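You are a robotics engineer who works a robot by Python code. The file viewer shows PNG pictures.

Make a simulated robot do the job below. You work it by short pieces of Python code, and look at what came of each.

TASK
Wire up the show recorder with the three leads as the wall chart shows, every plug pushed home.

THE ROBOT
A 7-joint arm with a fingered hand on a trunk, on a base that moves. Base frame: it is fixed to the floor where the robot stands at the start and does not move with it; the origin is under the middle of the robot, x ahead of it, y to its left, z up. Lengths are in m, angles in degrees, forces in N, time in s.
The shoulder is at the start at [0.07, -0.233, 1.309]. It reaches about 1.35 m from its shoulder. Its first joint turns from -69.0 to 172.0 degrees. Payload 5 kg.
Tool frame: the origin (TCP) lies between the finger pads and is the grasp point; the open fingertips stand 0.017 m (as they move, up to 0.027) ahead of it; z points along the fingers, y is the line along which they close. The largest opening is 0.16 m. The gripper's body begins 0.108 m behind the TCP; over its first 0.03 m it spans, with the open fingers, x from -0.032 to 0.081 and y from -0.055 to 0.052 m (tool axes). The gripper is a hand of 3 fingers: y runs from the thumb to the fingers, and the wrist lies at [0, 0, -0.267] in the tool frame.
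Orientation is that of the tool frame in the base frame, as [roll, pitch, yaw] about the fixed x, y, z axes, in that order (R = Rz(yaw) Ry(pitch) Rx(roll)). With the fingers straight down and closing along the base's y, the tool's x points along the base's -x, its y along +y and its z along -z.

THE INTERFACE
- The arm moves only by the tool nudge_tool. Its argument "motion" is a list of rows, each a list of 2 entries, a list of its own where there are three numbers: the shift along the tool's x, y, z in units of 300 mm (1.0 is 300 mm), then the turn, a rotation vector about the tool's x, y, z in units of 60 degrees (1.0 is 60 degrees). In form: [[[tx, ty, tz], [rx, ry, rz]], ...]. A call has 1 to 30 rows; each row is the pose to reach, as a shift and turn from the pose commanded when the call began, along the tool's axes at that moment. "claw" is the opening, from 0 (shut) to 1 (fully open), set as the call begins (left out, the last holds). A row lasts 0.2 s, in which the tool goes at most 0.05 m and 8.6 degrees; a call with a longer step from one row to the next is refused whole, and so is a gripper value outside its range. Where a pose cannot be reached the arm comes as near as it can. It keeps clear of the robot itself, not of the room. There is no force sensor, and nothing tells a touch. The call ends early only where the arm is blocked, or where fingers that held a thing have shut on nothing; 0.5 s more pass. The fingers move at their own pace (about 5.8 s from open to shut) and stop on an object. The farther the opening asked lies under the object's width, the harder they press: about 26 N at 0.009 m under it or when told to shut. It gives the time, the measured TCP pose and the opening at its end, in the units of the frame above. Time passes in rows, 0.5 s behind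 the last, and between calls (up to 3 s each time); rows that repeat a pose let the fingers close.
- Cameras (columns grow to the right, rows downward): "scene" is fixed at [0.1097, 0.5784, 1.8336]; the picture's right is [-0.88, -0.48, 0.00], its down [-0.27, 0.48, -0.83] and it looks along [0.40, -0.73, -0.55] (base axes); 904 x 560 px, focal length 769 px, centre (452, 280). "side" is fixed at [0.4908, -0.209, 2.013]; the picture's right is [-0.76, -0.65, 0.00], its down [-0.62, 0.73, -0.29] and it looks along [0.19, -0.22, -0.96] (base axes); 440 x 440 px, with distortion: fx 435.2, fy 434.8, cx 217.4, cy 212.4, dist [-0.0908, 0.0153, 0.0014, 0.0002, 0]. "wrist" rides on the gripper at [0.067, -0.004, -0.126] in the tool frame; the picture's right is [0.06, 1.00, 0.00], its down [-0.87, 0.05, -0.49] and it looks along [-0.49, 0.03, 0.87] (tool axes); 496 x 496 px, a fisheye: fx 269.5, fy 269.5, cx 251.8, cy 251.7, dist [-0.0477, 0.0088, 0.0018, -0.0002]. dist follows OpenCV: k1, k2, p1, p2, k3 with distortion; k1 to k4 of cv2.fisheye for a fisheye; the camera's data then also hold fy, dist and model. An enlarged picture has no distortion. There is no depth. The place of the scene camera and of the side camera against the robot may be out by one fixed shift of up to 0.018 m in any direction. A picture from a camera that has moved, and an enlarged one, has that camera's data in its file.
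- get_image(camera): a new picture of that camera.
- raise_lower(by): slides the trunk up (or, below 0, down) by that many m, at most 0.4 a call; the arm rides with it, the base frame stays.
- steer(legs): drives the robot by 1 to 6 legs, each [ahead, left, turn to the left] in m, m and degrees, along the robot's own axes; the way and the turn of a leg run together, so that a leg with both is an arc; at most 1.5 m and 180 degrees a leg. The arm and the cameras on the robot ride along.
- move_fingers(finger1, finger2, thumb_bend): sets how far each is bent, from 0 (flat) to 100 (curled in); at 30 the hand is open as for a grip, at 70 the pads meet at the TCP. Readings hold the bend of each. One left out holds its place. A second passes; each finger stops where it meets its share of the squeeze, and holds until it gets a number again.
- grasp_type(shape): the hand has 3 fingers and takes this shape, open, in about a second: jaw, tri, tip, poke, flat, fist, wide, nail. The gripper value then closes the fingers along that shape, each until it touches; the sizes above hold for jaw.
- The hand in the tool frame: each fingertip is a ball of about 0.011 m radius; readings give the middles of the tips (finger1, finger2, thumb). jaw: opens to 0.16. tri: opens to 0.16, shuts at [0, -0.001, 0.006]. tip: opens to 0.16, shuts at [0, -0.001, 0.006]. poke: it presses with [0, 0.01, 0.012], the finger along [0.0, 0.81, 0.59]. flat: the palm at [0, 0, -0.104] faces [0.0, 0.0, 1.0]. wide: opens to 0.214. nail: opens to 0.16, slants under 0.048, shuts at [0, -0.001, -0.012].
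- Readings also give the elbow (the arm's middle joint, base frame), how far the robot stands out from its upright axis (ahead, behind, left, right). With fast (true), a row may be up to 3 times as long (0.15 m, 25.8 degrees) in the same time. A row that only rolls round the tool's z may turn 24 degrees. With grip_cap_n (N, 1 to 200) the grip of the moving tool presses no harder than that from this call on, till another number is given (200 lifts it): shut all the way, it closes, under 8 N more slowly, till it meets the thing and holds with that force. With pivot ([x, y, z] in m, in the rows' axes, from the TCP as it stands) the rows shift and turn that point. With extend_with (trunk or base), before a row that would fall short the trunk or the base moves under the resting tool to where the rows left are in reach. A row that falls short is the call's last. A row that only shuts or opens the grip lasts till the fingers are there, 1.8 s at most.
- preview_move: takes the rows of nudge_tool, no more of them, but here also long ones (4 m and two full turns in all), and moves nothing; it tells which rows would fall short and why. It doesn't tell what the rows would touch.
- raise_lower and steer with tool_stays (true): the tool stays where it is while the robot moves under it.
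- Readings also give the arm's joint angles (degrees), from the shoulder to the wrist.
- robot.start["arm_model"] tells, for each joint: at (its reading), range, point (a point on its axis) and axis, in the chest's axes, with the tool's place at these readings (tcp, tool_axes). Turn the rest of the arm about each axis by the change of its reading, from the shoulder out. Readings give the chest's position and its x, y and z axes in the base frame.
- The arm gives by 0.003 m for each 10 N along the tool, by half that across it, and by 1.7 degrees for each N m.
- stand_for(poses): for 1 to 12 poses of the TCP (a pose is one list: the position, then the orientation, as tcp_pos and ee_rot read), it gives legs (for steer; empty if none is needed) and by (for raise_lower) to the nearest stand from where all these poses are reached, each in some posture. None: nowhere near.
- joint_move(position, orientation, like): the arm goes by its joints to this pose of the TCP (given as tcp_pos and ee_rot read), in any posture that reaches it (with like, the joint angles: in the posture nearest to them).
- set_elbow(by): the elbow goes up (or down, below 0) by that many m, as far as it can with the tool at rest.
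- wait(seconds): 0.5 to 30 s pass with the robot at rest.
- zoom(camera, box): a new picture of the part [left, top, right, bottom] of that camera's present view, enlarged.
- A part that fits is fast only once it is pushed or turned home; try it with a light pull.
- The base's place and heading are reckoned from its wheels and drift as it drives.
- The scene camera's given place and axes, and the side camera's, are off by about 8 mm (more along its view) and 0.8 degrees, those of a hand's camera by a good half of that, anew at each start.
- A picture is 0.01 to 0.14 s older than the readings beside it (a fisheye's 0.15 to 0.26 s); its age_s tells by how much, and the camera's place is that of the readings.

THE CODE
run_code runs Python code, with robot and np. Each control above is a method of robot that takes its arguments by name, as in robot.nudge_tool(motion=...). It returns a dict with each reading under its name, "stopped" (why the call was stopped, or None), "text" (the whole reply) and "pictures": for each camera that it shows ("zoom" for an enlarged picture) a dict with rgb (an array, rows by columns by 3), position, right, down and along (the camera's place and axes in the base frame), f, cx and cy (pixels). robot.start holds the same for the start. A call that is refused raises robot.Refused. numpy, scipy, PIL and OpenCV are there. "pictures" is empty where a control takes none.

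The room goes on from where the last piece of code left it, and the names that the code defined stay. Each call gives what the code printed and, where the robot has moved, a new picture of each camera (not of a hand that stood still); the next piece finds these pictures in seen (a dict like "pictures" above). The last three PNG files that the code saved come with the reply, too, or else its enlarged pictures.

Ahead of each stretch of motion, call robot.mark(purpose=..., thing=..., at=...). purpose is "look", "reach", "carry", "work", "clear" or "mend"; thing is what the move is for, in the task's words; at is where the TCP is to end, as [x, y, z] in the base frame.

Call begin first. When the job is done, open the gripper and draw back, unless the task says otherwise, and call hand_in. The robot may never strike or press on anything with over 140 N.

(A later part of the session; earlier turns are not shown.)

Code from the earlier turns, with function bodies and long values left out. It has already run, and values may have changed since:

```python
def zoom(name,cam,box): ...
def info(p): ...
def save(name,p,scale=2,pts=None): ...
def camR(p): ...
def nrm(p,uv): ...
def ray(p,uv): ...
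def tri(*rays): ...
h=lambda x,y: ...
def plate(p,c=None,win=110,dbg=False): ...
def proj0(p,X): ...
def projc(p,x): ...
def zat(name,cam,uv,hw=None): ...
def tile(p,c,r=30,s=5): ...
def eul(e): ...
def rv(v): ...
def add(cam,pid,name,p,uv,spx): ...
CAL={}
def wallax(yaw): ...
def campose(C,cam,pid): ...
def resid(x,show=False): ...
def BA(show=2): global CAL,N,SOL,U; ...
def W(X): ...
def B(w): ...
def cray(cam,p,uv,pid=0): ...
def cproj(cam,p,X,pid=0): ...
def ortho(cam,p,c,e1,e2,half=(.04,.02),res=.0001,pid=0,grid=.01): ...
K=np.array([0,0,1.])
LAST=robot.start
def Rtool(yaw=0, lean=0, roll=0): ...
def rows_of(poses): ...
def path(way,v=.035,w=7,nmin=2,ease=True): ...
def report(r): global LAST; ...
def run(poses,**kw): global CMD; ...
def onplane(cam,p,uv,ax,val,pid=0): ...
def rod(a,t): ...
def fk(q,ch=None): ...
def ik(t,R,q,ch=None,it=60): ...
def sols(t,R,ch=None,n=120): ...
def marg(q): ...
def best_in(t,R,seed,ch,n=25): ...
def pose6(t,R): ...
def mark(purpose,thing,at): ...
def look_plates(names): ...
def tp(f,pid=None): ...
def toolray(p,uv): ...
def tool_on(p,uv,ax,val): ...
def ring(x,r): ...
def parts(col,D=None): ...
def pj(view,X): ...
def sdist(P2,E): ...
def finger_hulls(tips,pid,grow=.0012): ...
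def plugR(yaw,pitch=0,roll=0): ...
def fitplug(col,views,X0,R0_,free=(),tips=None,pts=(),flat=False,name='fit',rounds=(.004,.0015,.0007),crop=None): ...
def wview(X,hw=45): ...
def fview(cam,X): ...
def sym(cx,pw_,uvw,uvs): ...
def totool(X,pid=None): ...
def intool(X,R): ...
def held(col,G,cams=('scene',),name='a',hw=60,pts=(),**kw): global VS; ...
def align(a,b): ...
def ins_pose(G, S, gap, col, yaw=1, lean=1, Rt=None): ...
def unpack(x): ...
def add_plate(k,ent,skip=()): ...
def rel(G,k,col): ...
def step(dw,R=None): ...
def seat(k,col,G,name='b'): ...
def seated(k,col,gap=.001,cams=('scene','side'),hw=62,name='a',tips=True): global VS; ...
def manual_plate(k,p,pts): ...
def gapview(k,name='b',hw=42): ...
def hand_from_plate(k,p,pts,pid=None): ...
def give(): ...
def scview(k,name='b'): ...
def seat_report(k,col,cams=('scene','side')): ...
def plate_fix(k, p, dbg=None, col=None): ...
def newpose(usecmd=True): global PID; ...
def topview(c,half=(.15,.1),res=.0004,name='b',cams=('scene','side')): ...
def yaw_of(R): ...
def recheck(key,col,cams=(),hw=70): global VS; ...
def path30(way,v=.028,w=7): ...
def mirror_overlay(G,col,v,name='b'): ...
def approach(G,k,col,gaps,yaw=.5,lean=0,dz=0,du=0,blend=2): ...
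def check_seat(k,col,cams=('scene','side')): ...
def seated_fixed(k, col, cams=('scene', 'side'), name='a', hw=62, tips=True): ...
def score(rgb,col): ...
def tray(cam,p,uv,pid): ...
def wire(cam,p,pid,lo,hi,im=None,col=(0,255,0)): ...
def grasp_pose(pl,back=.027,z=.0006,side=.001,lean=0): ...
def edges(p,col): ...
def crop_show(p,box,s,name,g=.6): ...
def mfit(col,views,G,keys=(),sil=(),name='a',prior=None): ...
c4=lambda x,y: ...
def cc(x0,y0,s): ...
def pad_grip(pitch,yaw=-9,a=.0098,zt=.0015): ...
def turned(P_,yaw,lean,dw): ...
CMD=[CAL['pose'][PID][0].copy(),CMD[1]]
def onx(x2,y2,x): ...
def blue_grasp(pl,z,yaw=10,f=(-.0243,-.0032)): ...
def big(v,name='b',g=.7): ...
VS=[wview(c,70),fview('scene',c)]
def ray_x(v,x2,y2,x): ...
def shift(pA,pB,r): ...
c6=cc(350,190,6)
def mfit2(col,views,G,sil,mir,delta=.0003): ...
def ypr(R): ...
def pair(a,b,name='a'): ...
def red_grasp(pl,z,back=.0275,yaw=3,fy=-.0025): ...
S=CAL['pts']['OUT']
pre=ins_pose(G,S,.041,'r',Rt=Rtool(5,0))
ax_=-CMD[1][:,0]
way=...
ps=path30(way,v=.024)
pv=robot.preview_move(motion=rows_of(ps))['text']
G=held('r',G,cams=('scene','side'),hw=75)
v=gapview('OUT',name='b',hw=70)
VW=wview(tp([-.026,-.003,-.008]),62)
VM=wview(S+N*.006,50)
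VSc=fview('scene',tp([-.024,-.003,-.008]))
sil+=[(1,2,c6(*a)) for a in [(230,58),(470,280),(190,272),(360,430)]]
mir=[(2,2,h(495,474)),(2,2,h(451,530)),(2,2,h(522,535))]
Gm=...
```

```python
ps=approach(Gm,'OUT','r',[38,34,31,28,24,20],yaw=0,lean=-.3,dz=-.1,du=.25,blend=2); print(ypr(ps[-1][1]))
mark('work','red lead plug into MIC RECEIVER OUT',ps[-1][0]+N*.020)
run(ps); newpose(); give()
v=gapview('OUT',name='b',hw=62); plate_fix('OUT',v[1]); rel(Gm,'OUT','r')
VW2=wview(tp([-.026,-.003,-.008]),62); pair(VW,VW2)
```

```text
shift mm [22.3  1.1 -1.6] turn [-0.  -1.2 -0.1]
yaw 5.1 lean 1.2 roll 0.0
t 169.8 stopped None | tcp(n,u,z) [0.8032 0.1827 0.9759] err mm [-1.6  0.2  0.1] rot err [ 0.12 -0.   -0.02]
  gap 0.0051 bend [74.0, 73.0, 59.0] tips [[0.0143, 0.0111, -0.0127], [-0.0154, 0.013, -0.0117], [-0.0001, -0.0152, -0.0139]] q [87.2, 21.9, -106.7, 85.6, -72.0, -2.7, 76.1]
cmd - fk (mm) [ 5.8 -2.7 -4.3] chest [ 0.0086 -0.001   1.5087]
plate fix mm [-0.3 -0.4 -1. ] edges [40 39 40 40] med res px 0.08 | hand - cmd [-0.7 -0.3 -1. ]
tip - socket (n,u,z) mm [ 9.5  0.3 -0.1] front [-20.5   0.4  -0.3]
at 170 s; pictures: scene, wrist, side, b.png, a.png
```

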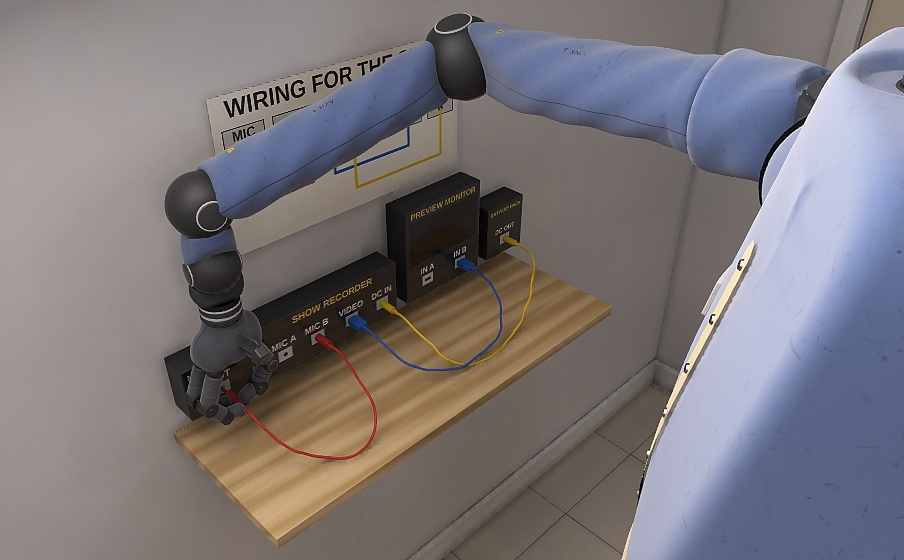

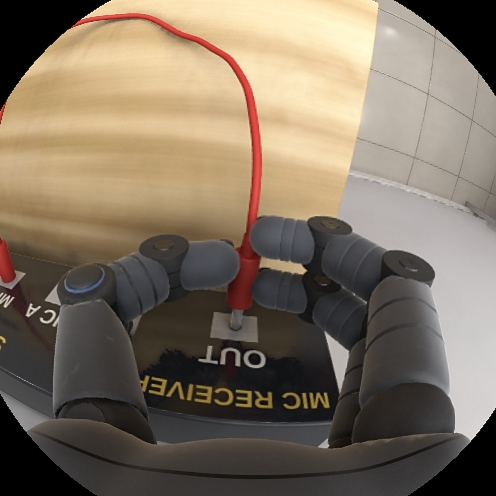

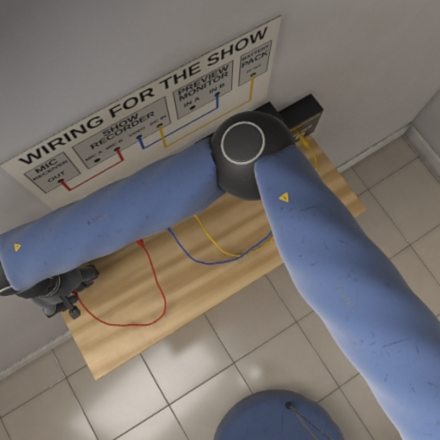

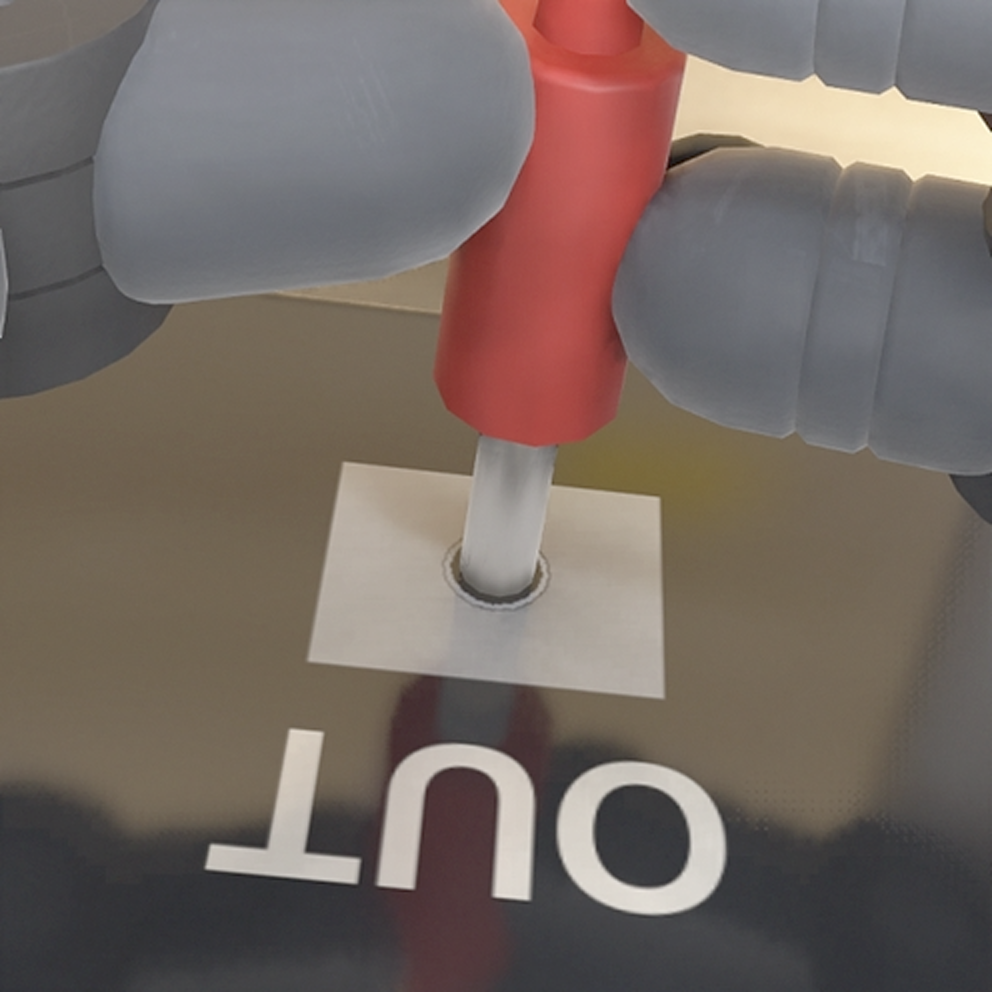

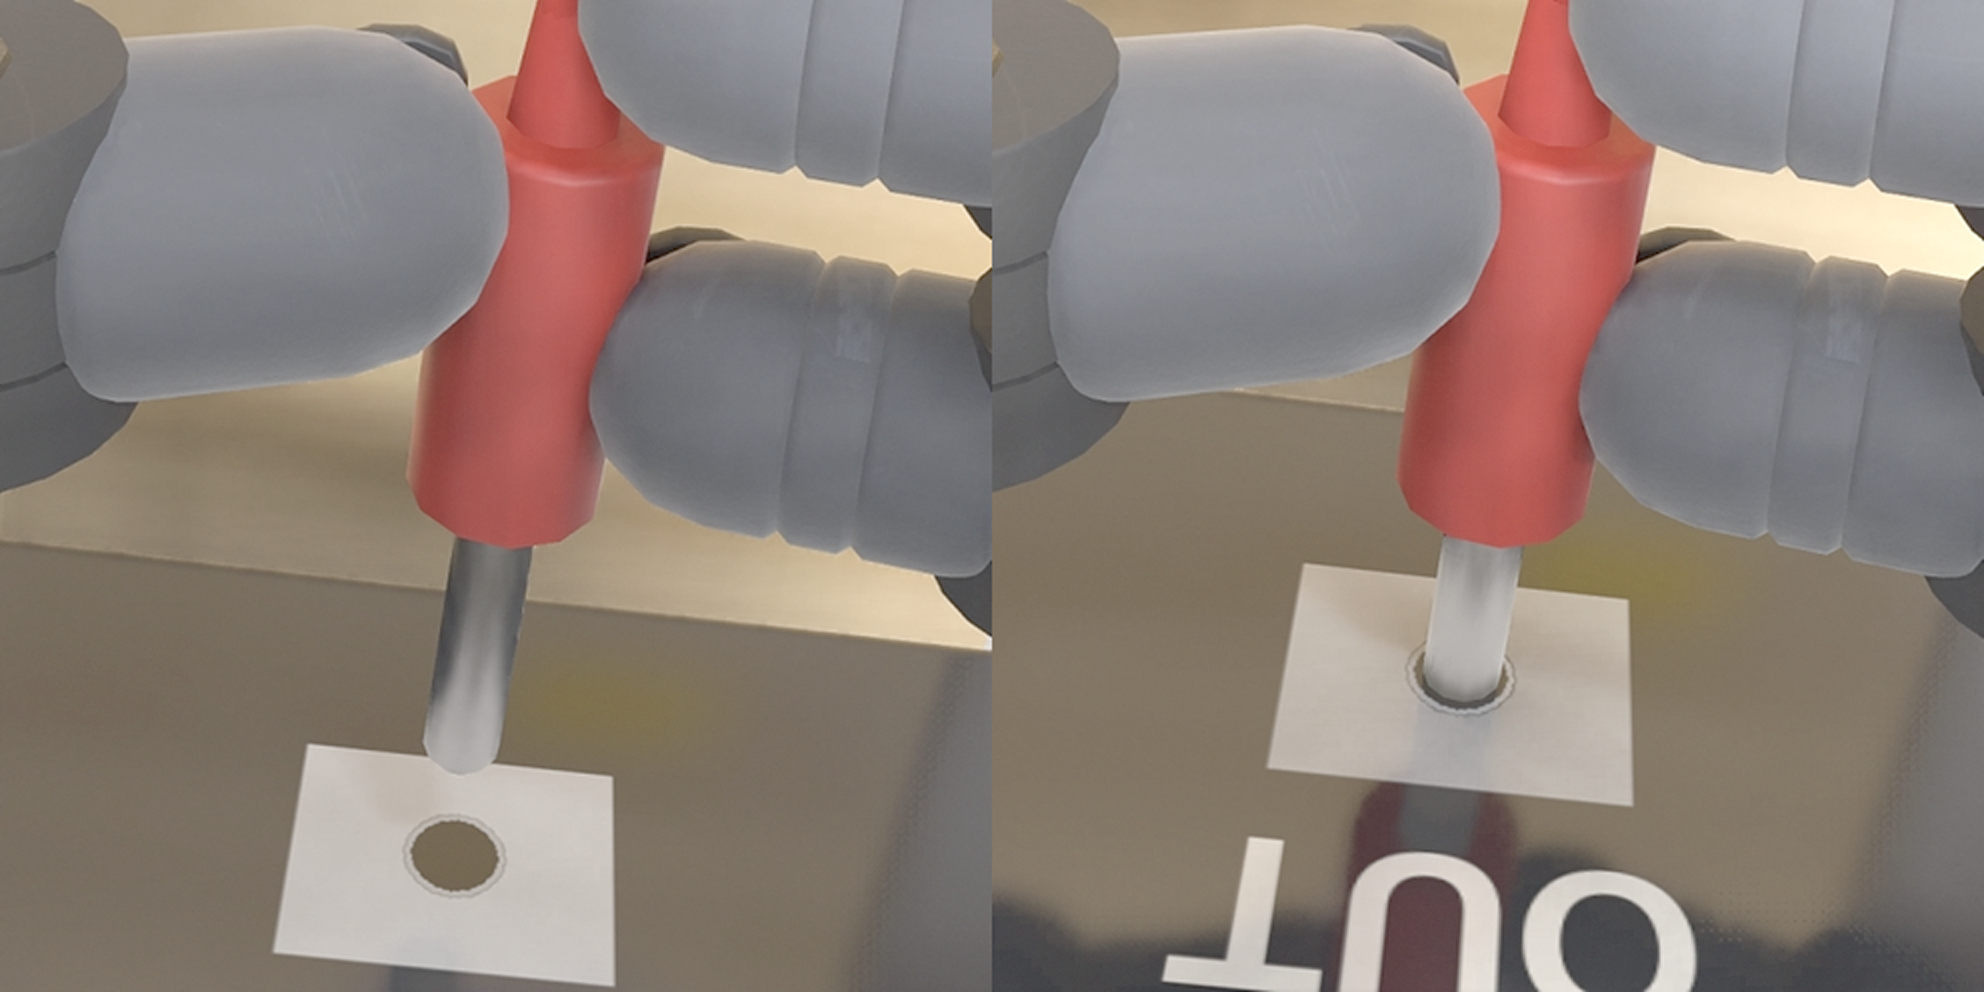

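```python
run([step([d,0,z]) for d,z in((5,0),(10,0),(15,0),(19,0),(22.5,.1),(25.5,.3),(28.5,.5))]); newpose(False); give()
v=gapview('OUT',name='b',hw=55); plate_fix('OUT',v[1]); rel(Gm,'OUT','r')
_=seated_fixed('OUT','r'); big(fview('scene',S-N*.02),'c')
```

```text
t 171.5 stopped None | tcp(n,u,z) [0.8241 0.1846 0.9762] err mm [-9.2  2.1 -0.1] rot err [ 0.12  0.3  -0.02]
  gap 0.0061 bend [75.0, 74.0, 59.0] tips [[0.0147, 0.0106, -0.0138], [-0.0149, 0.0121, -0.013], [0.0004, -0.0159, -0.014]] q [87.4, 21.0, -107.5, 81.5, -71.3, -0.8, 73.1]
cmd - fk (mm) [10.  -3.3 -1.1] chest [ 0.0015 -0.0025  1.5098]
plate fix mm [ 0.6 -2.1 -0.1] edges [ 9  7 38 29] med res px 0.11 | hand - cmd [-8.6  0.1 -0.1]
tip - socket (n,u,z) mm [30.2  0.8  1. ] front [0.2 0.8 1. ]
   OUT wrist gap mm 5.5 contrast 133
   OUT scene gap mm 4.2 contrast 41
   OUT side gap mm 0.2 contrast 15
at 172 s; pictures: scene, wrist, side, b.png, a.png, c.png
```

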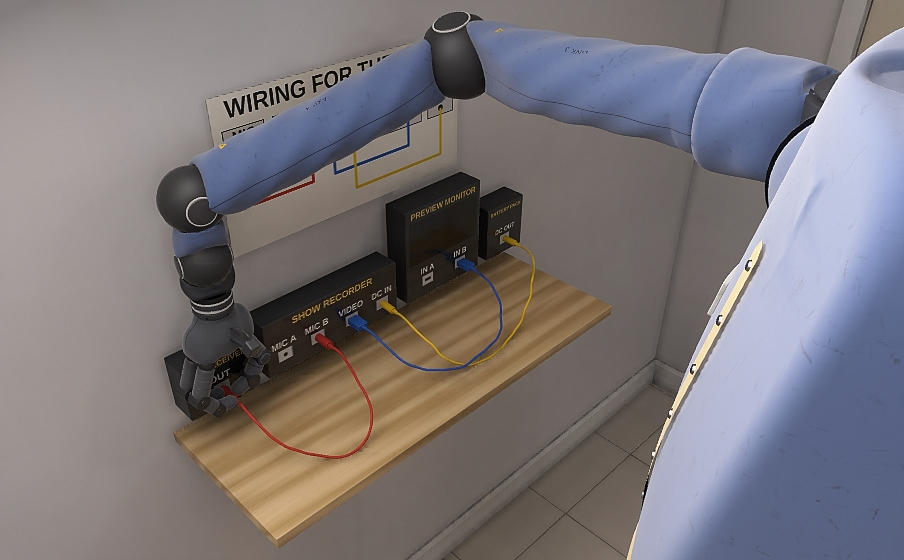

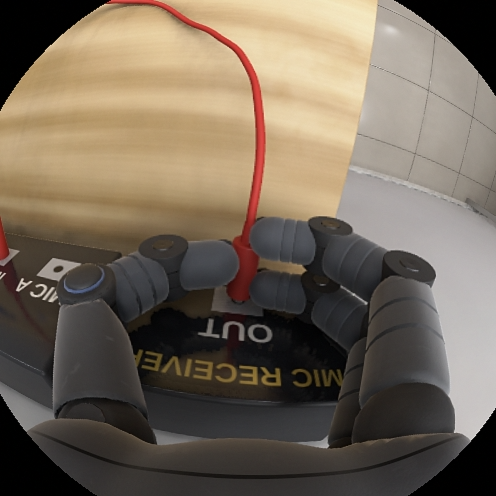

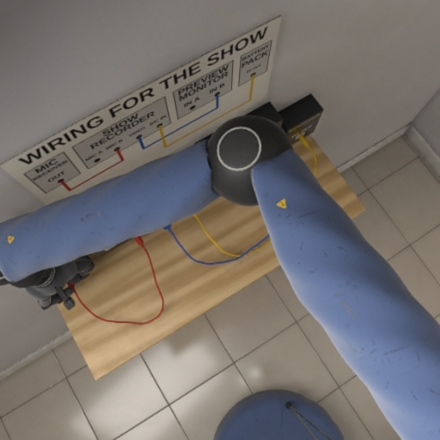

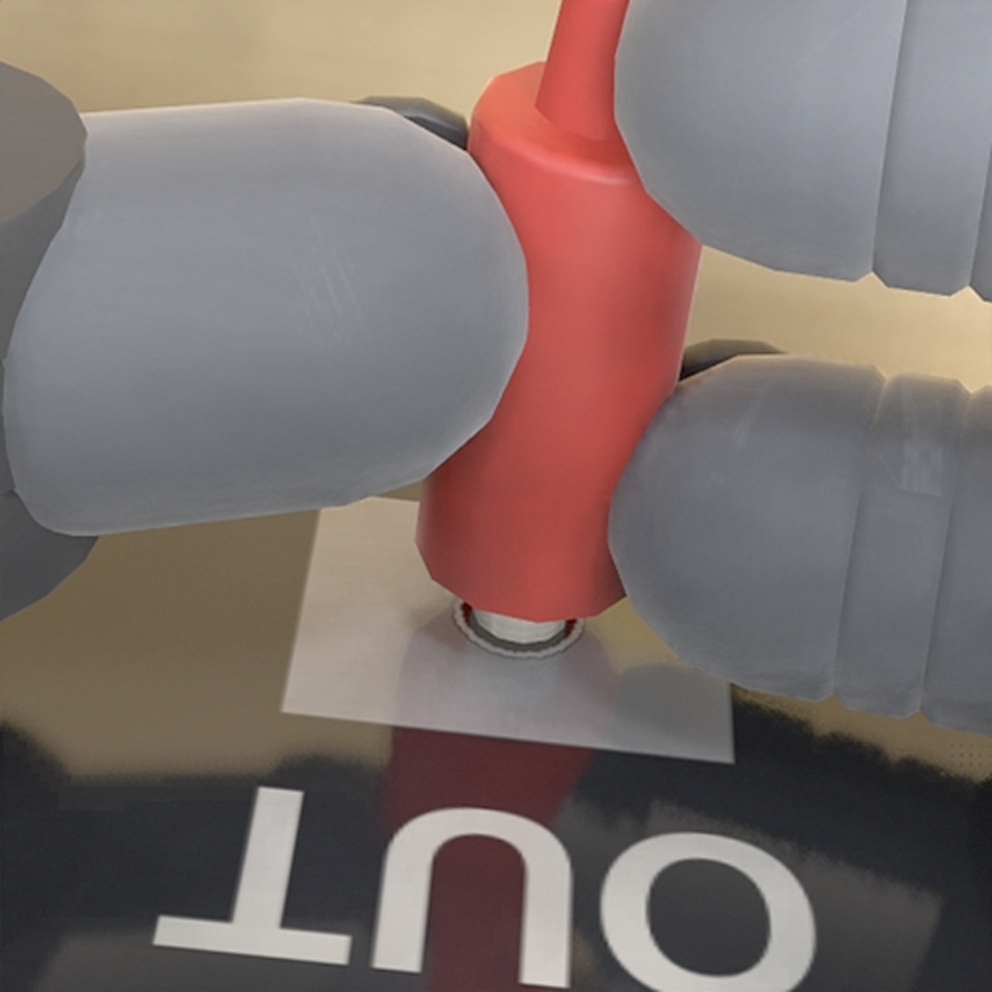

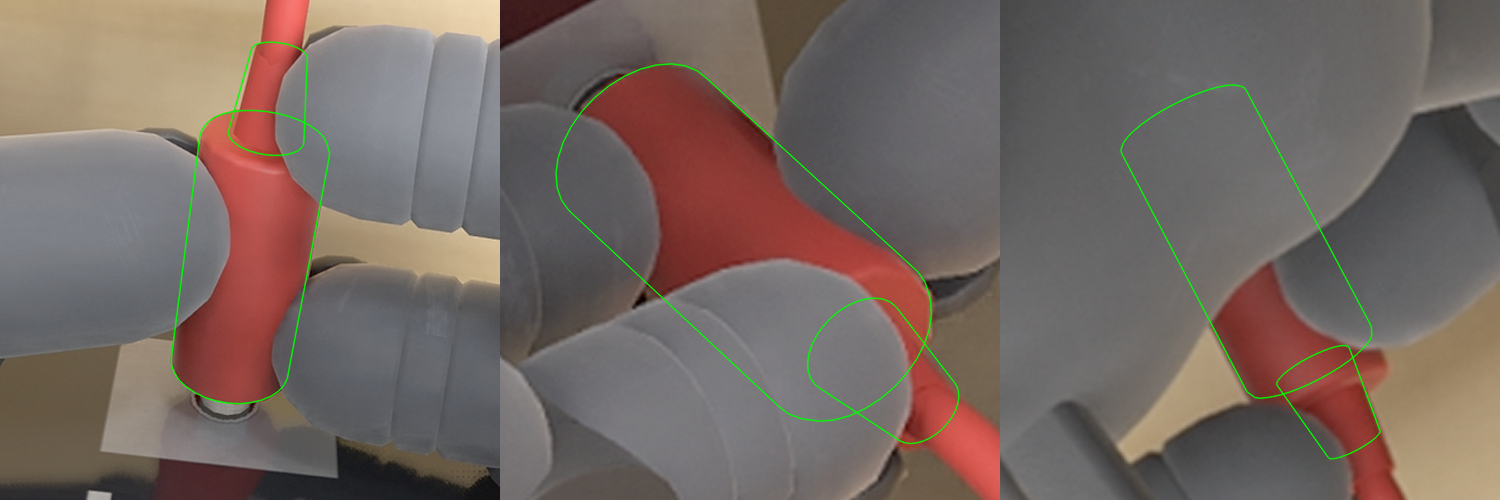

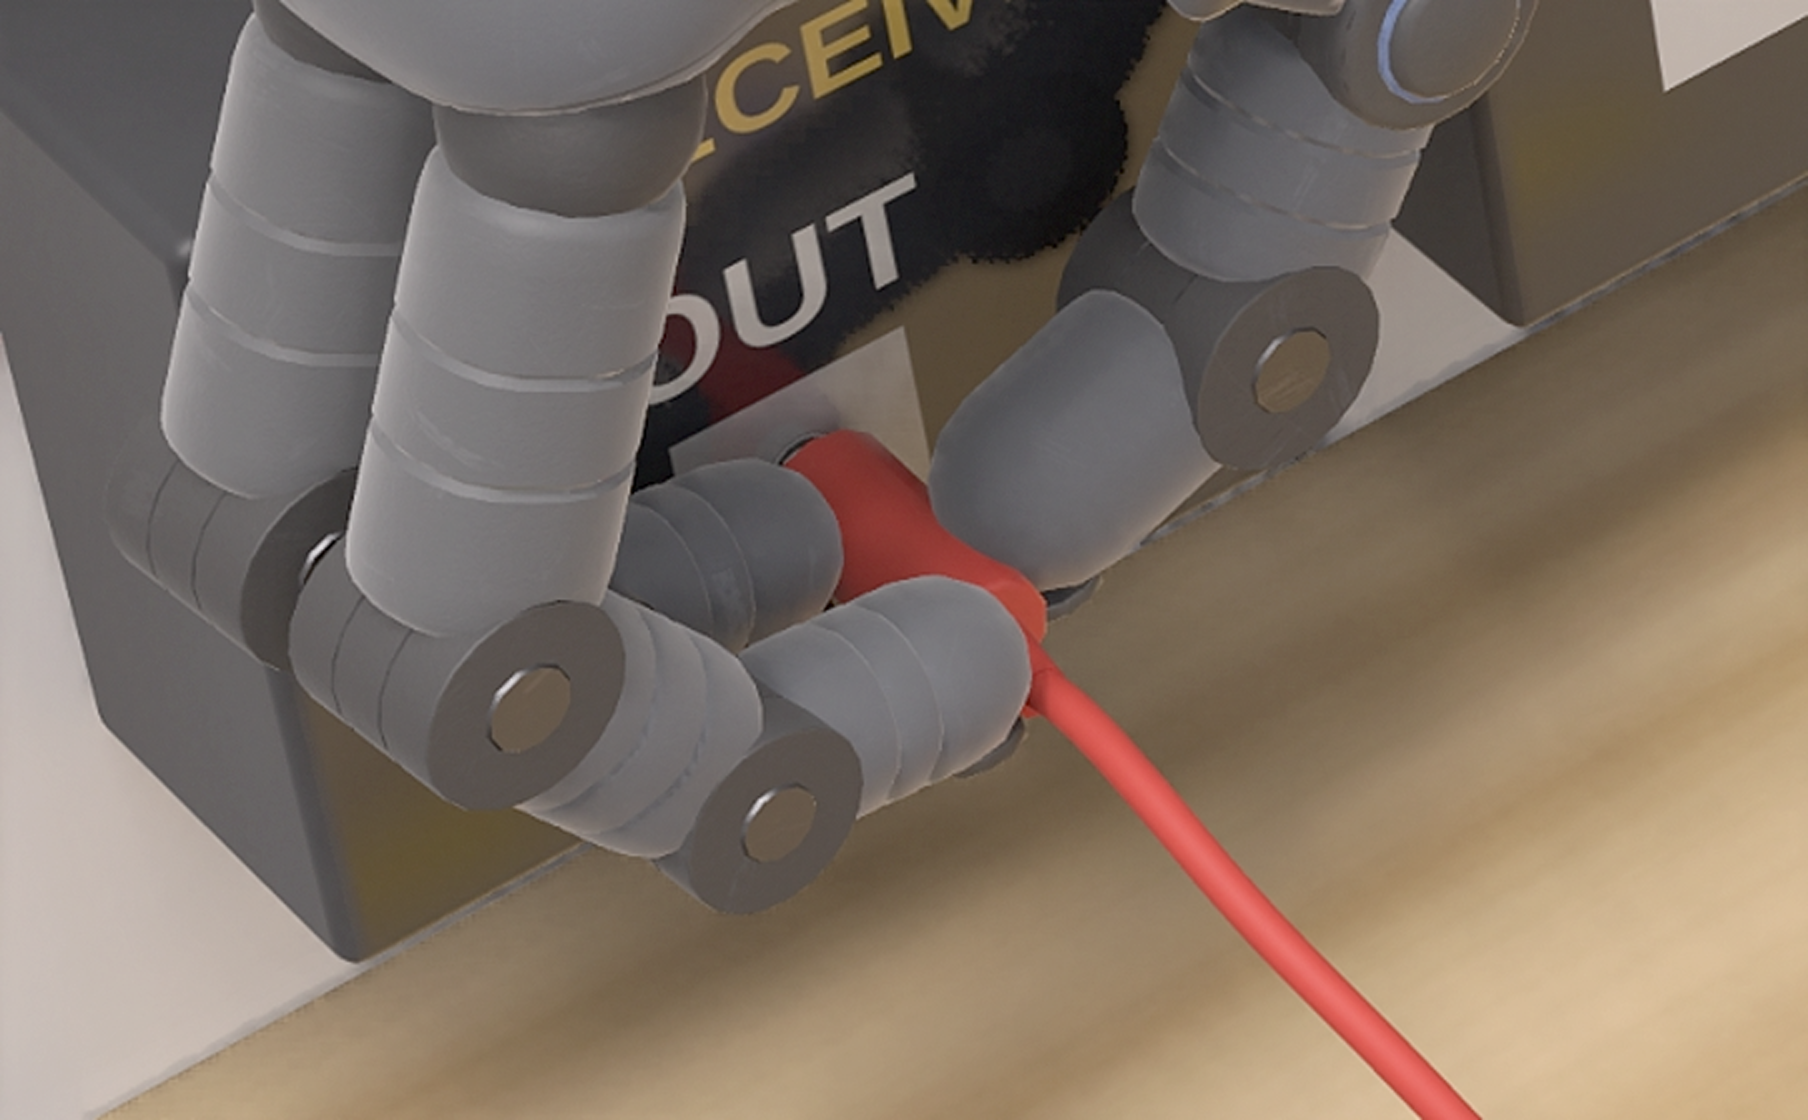

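```python
print(LAST['text'])
X,R=seated('OUT','r',gap=.005,name='c'); G=intool(X,R)
VL=wview(tp([-.012,-.003,-.008]),55)
mark('mend','red lead plug in MIC RECEIVER OUT',CMD[0]-N*.008)
run([step([-4,-.2,-.3]),step([-7.5,-.4,-.6])]); newpose(); give()
v=gapview('OUT',name='b',hw=55); plate_fix('OUT',v[1])
X,R=seated('OUT','r',gap=.005,name='b'); G=intool(X,R)
VU=wview(tp([-.012,-.003,-.008]),55); pair(VL,VU)
```

```text
time: 171.5
tcp_pos: [0.8415, -0.0711, 0.9762]
ee_rot: [-179.9, 0.9, 167.7]
finger_gap: 0.0061
shape: nail
bend: [75.0, 74.0, 59.0]
fingertips: [[0.0147, 0.0106, -0.0138], [-0.0149, 0.0121, -0.013], [0.0004, -0.0159, -0.014]]
joint angles: [87.4, 21.0, -107.5, 81.5, -71.3, -0.8, 73.1]
elbow: [0.6052, -0.4026, 1.4748]
joints allow a turn about the tool's z of: [100.0, -260.0]
trunk travel left (down, up): [-0.898, 0.042]
robot x, y, heading: [-0.0028, -0.0012, 0.1]
stands out: [0.904, 0.28, 0.28, 0.499]
chest position: [0.0007, -0.0028, 1.5098]
chest axes: [[1.0, 0.0, -0.0016], [0.0, 1.0, 0.0022], [0.0016, -0.0022, 1.0]]
c front [0.8468 0.1812 0.9839] yaw -0.5 pitch-up 0.8 roll 0.0 {} n [258, 108, 73] rms [0.21, 0.26, 0.47]
front - socket mm [-5.3  0.1 -0.9]
plug front in tool [-0.0221 -0.0033 -0.0074] axis [-0.9951 -0.0987  0.0036] yaw to fingers -5.7, pitch down 0.2
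t 172.1 stopped None | tcp(n,u,z) [0.824  0.1845 0.9762] err mm [-1.7  2.4  0.5] rot err [0.12 0.1  0.18]
  gap 0.0061 bend [75.0, 74.0, 59.0] tips [[0.0147, 0.0106, -0.0138], [-0.0149, 0.0121, -0.013], [0.0004, -0.0159, -0.014]] q [87.4, 21.3, -107.3, 82.2, -71.4, -1.3, 73.7]
cmd - fk (mm) [ 4.5 -2.5 -3. ] chest [ 0.0065 -0.0029  1.5095]
plate fix mm [0.3 0.  0.5] edges [ 4  2 36 28] med res px 0.09 | hand - cmd [-0.2  0.6  0.6]
b front [0.8476 0.1814 0.9844] yaw -0.1 pitch-up 0.9 roll 0.0 {} n [253, 125, 57] rms [0.21, 0.21, 0.24]
front - socket mm [-4.5  0.3 -0.4]
plug front in tool [-0.022  -0.0032 -0.0077] axis [-0.9959 -0.0903  0.0037] yaw to fingers -5.2, pitch down 0.2
at 172 s; pictures: scene, wrist, side, c.png, b.png, a.png
```

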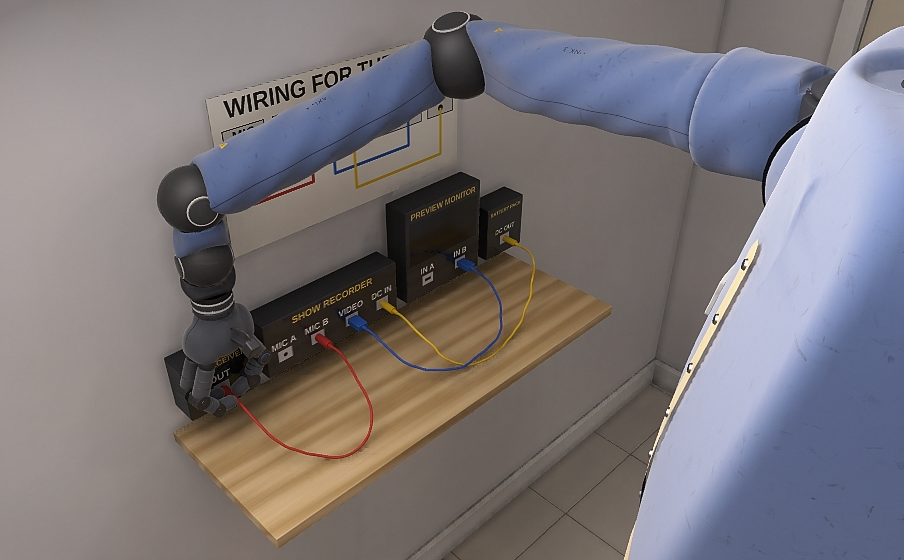

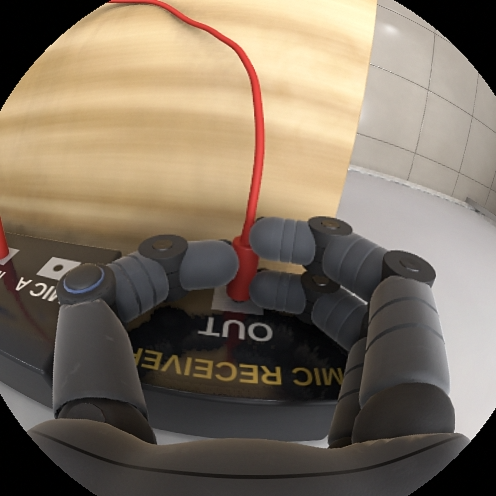

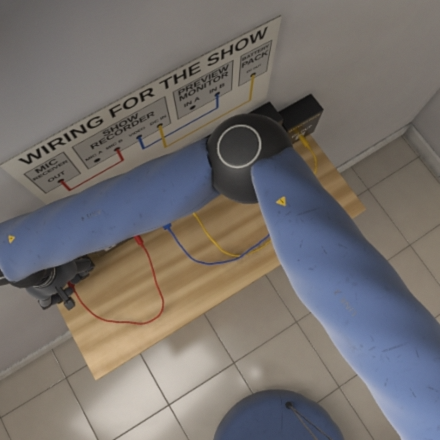

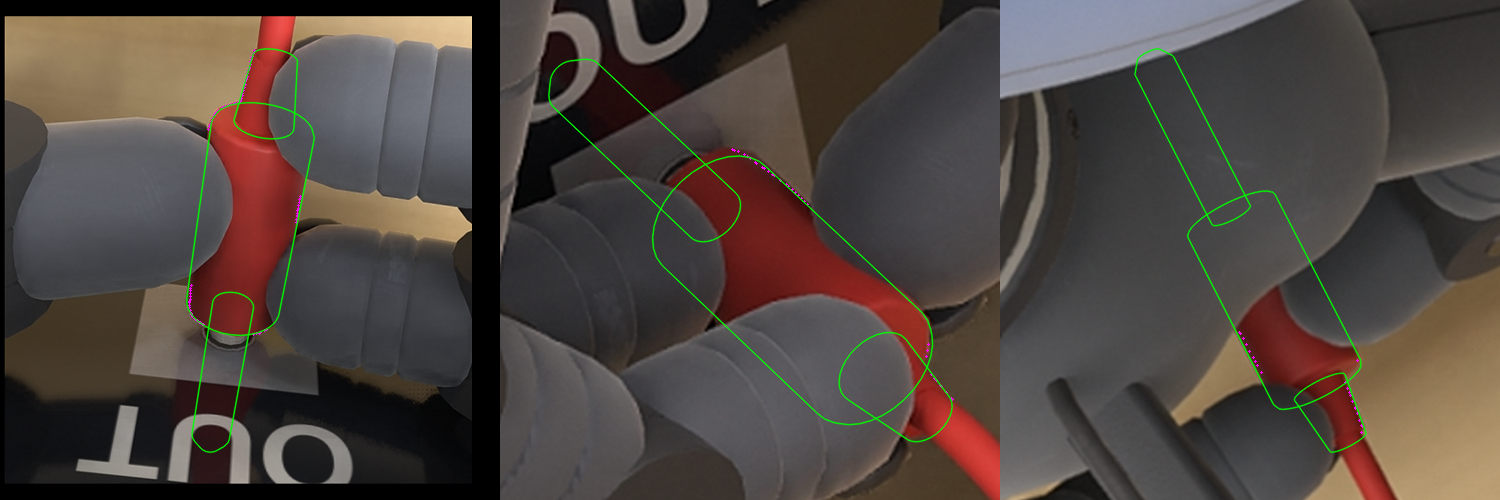

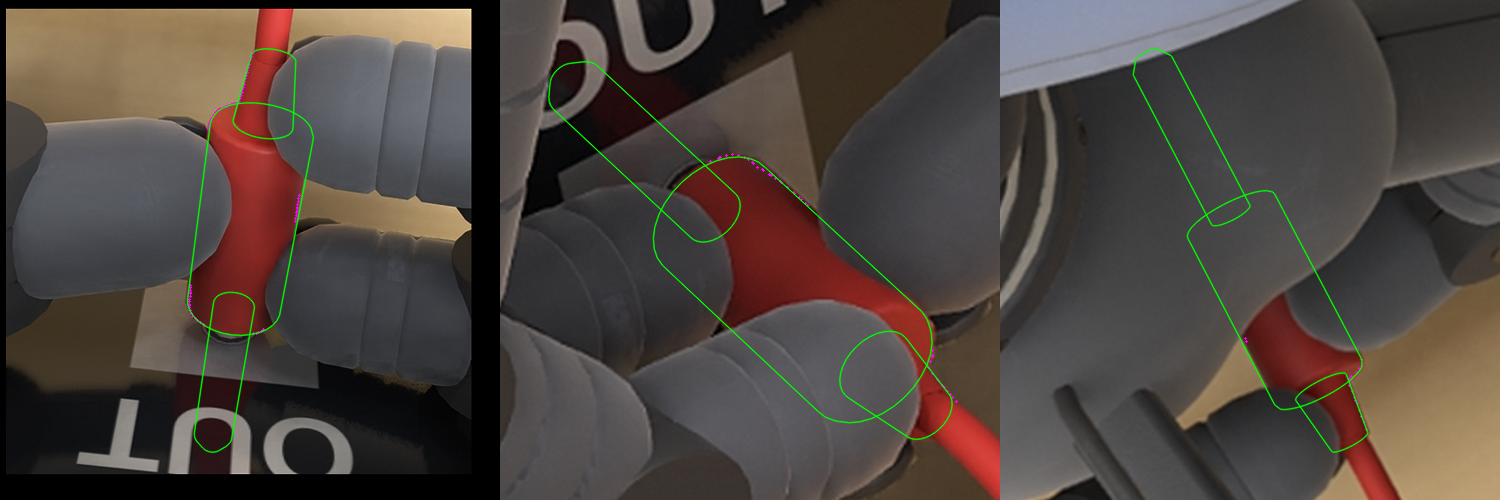

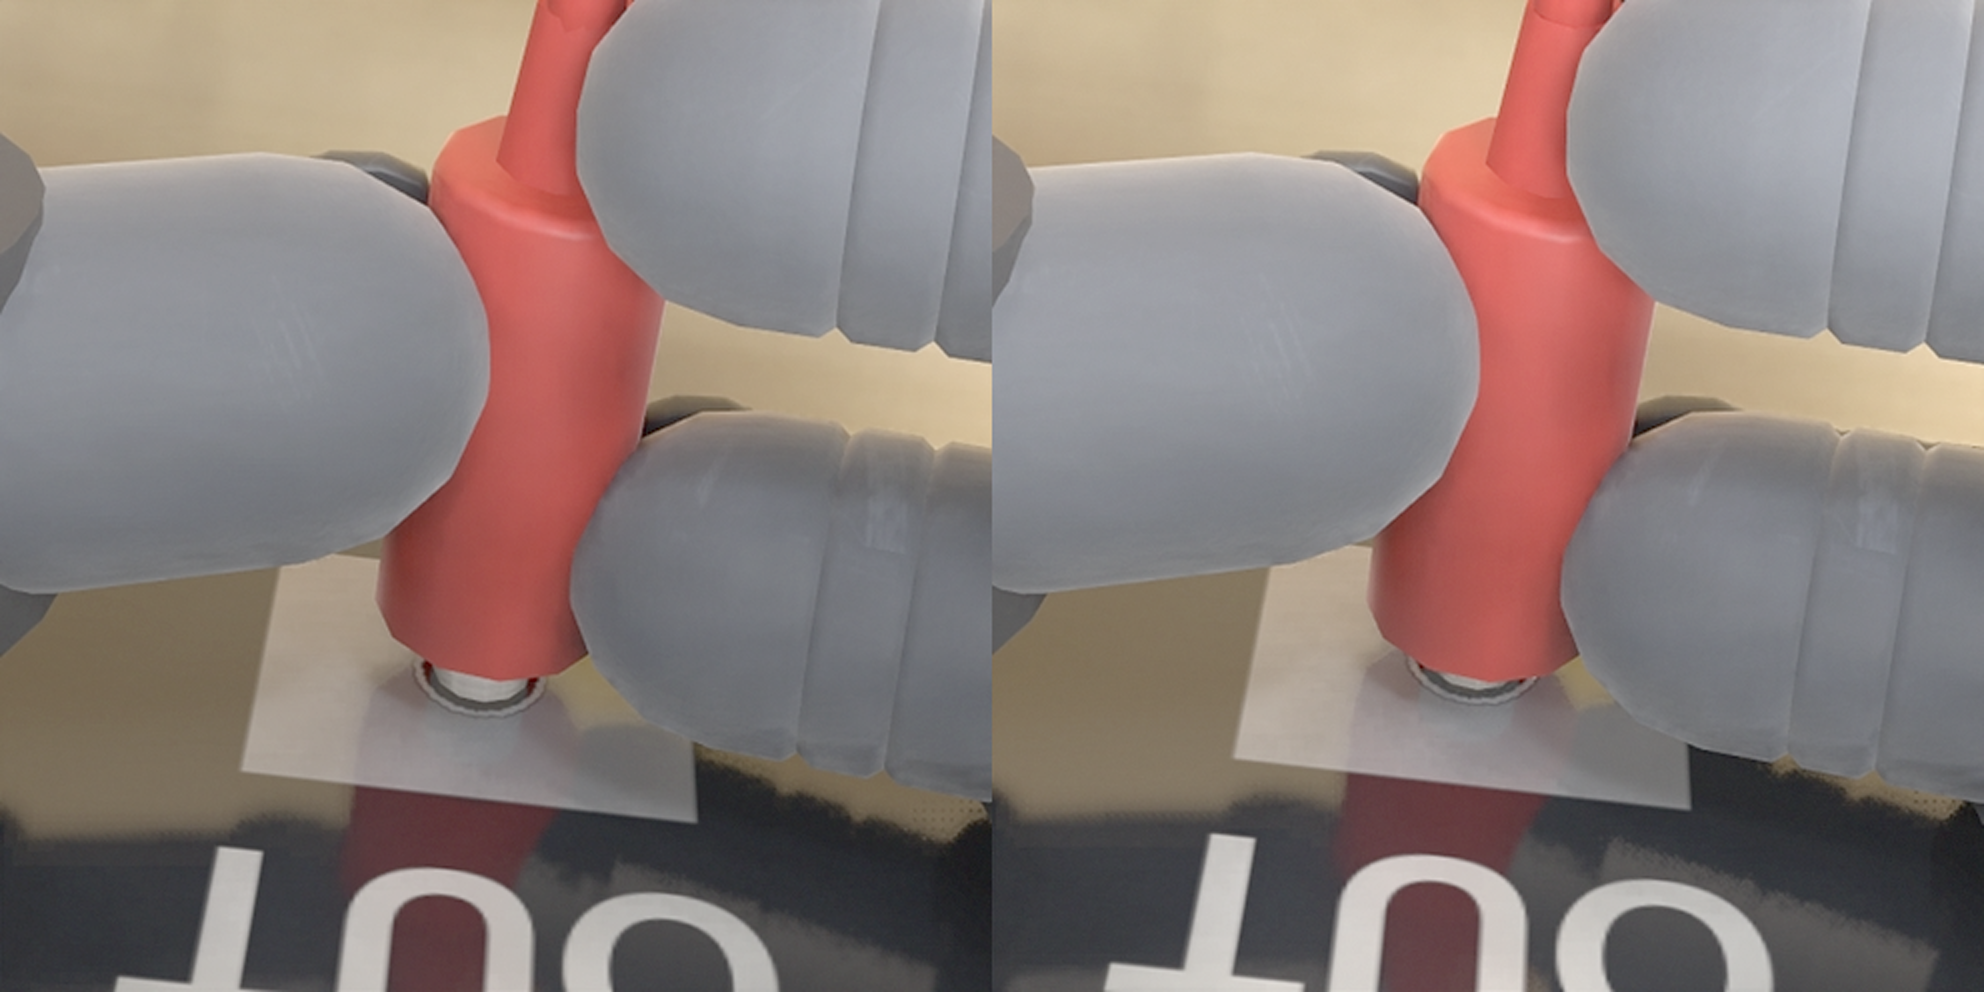

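```python
run([step([0,0,0]),step([0,0,0])],claw=.135); newpose(); give()
v=gapview('OUT',name='b',hw=55); plate_fix('OUT',v[1])
X,R=seated('OUT','r',gap=.0045); G=intool(X,R)
```

```text
t 173.3 stopped None | tcp(n,u,z) [0.8279 0.1831 0.9727] err mm [ 2.2  1.  -3. ] rot err [ 0.22  0.1  -0.02]
  gap 0.0217 bend [70.0, 70.0, 55.0] tips [[0.015, 0.0211, -0.0115], [-0.0148, 0.022, -0.0107], [0.0002, -0.0229, -0.0127]] q [87.4, 21.3, -107.4, 82.3, -71.3, -1.4, 73.5]
cmd - fk (mm) [ 4.9 -2.4 -2.2] chest [ 0.0099 -0.0009  1.51  ]
plate fix mm [ 0.8 -0.2 -2.1] edges [40 15 40 40] med res px 0.08 | hand - cmd [ 1.4  0.1 -2.9]
a front [0.8477 0.1813 0.9845] yaw -0.1 pitch-up 0.6 roll 0.0 {} n [784, 469, 209] rms [0.15, 0.13, 0.29]
front - socket mm [-4.4  0.2 -0.3]
plug front in tool [-0.0207 -0.0027 -0.0113] axis [-0.9958 -0.0911  0.009 ] yaw to fingers -5.2, pitch down 0.5
at 173 s; pictures: scene, wrist, side, b.png, a.png
```

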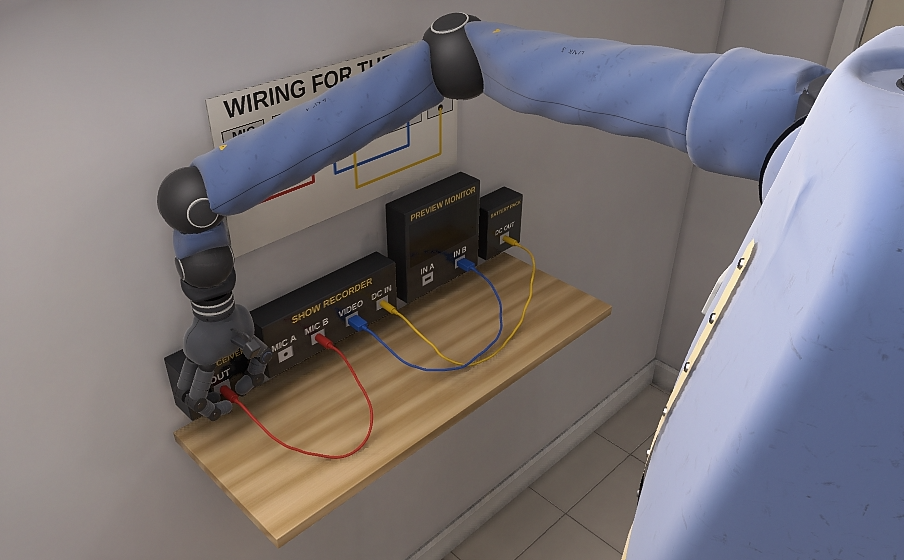

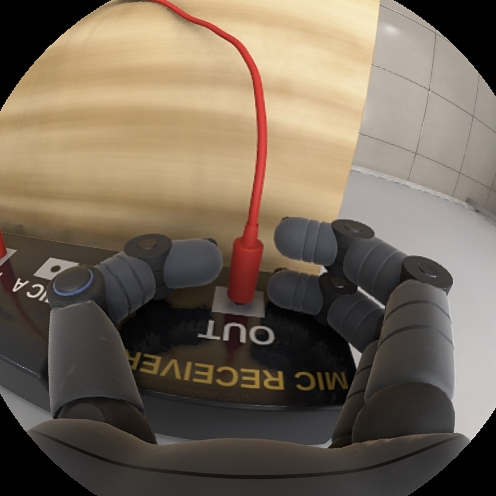

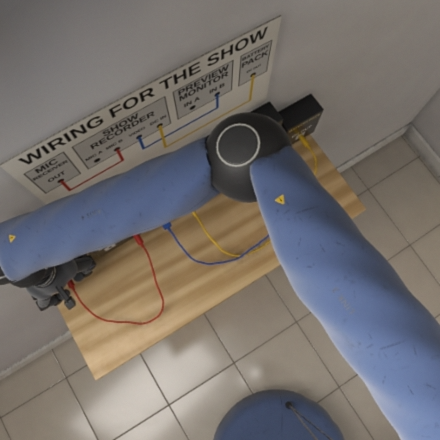

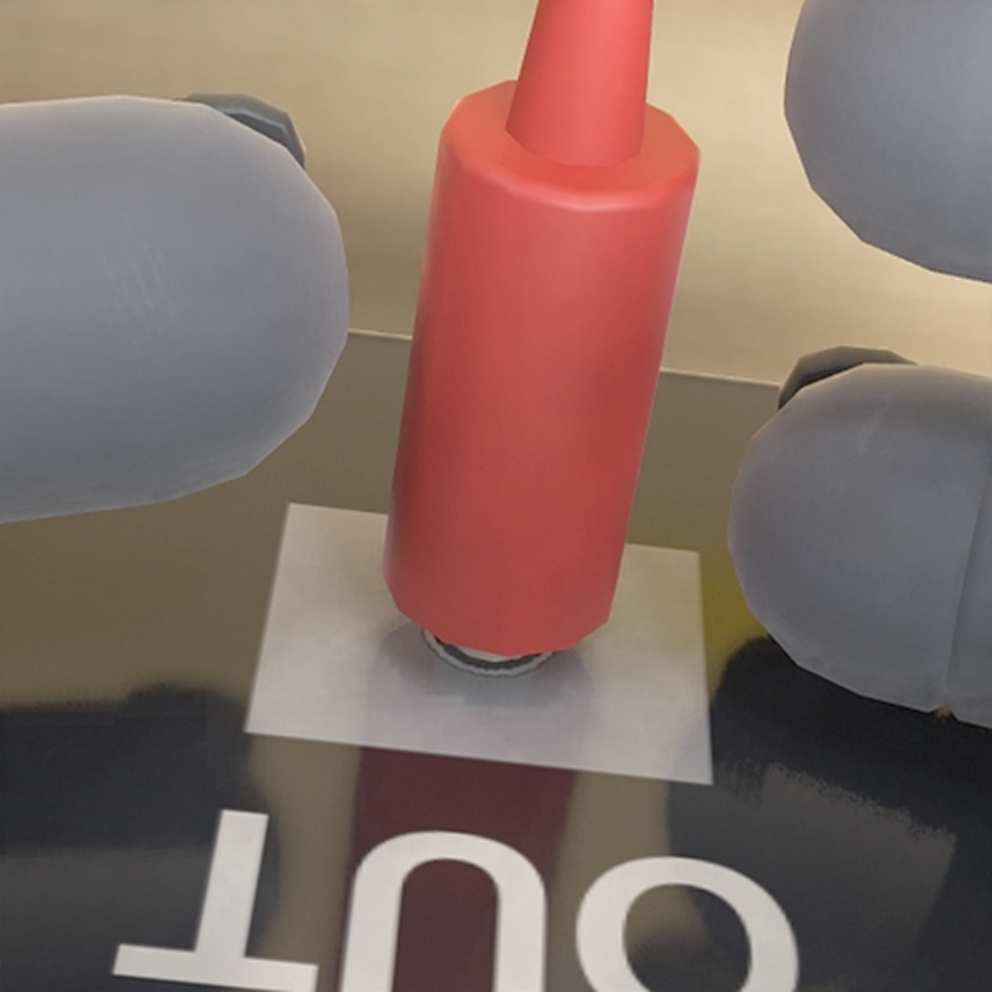

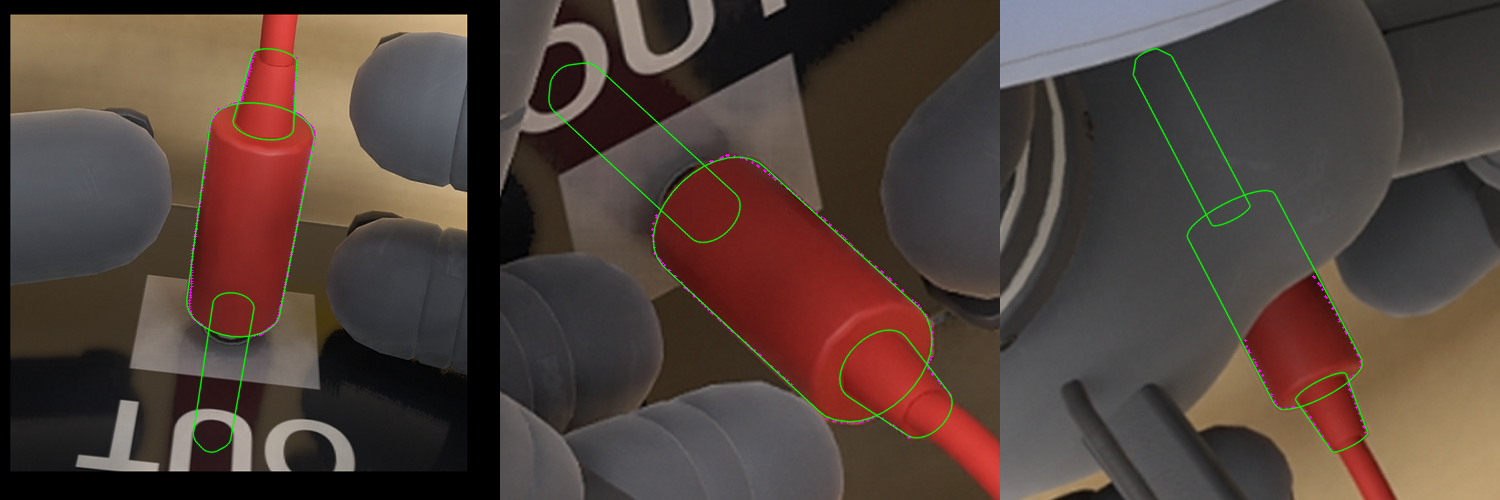

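```python
off=CAL['pose'][PID][0]-CMD[0]
Rn=Rtool(5.5,3.5); tn=X-Rn@np.array([-.0285,-.0034,-.0110])-off*np.array([.6,.6,.75])
print('shift',(W(tn-CMD[0])*1000).round(1))
mark('mend','red lead plug in MIC RECEIVER OUT',tn)
run(path([(tn,Rn)],nmin=3)); newpose(); give()
```

```text
shift [-6.8 -0.1 -1.7]
t 174.2 stopped None | tcp(n,u,z) [0.8183 0.1821 0.9719] err mm [-0.7  0.1 -2.1] rot err [ 0.1   0.2  -0.06]
  gap 0.0216 bend [70.0, 70.0, 56.0] tips [[0.015, 0.0211, -0.0115], [-0.015, 0.0208, -0.0109], [0.0002, -0.0229, -0.0127]] q [87.3, 22.0, -107.5, 85.0, -70.6, -4.4, 75.1]
cmd - fk (mm) [ 4.5 -1.4 -1.8] chest [ 0.0101 -0.0008  1.51  ]
at 174 s; pictures: scene, wrist, side
```

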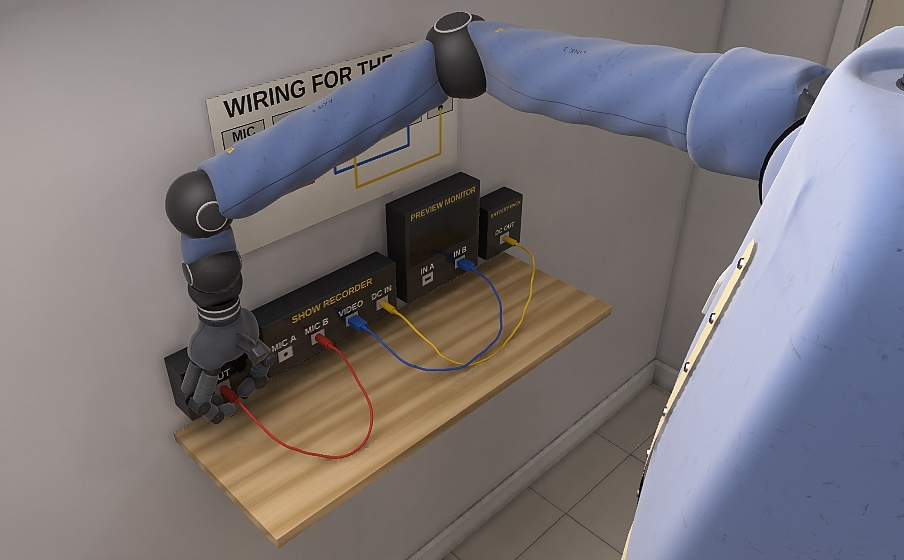

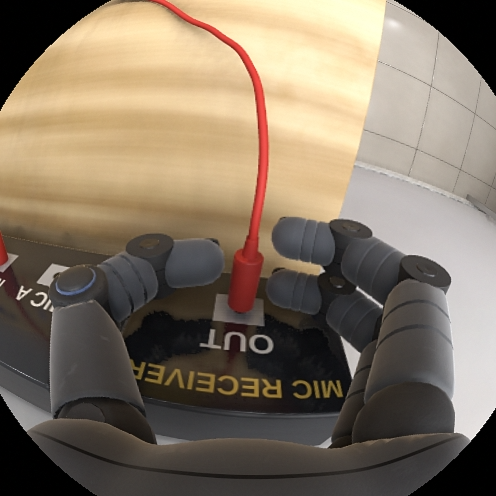

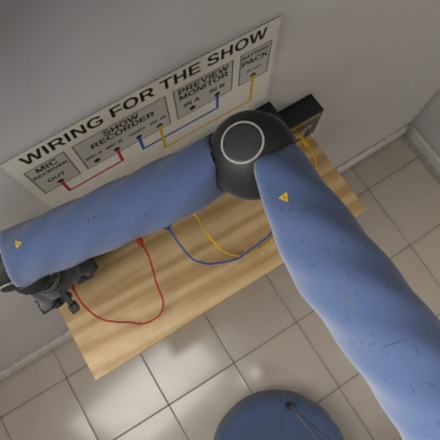

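```python
v=gapview('OUT',name='b',hw=55); plate_fix('OUT',v[1])
X,R=seated('OUT','r',gap=.0045); G=intool(X,R); print(LAST['chest axes'])
```

```text
plate fix mm [ 2.4 -0.9 -1.5] edges [40 15 40 40] med res px 0.13 | hand - cmd [ 2.3 -0.9 -2. ]
a front [0.8476 0.1813 0.9845] yaw -0.2 pitch-up 0.4 roll 0.0 {} n [745, 492, 105] rms [0.14, 0.12, 0.32]
front - socket mm [-4.5  0.2 -0.3]
plug front in tool [-0.027  -0.0024 -0.011 ] axis [-0.9937 -0.0998  0.0514] yaw to fingers -5.7, pitch down 2.9
[[1.0, 0.0, -0.0053], [0.0, 1.0, 0.0028], [0.0053, -0.0028, 1.0]]
at 174 s; pictures: b.png, a.png
```

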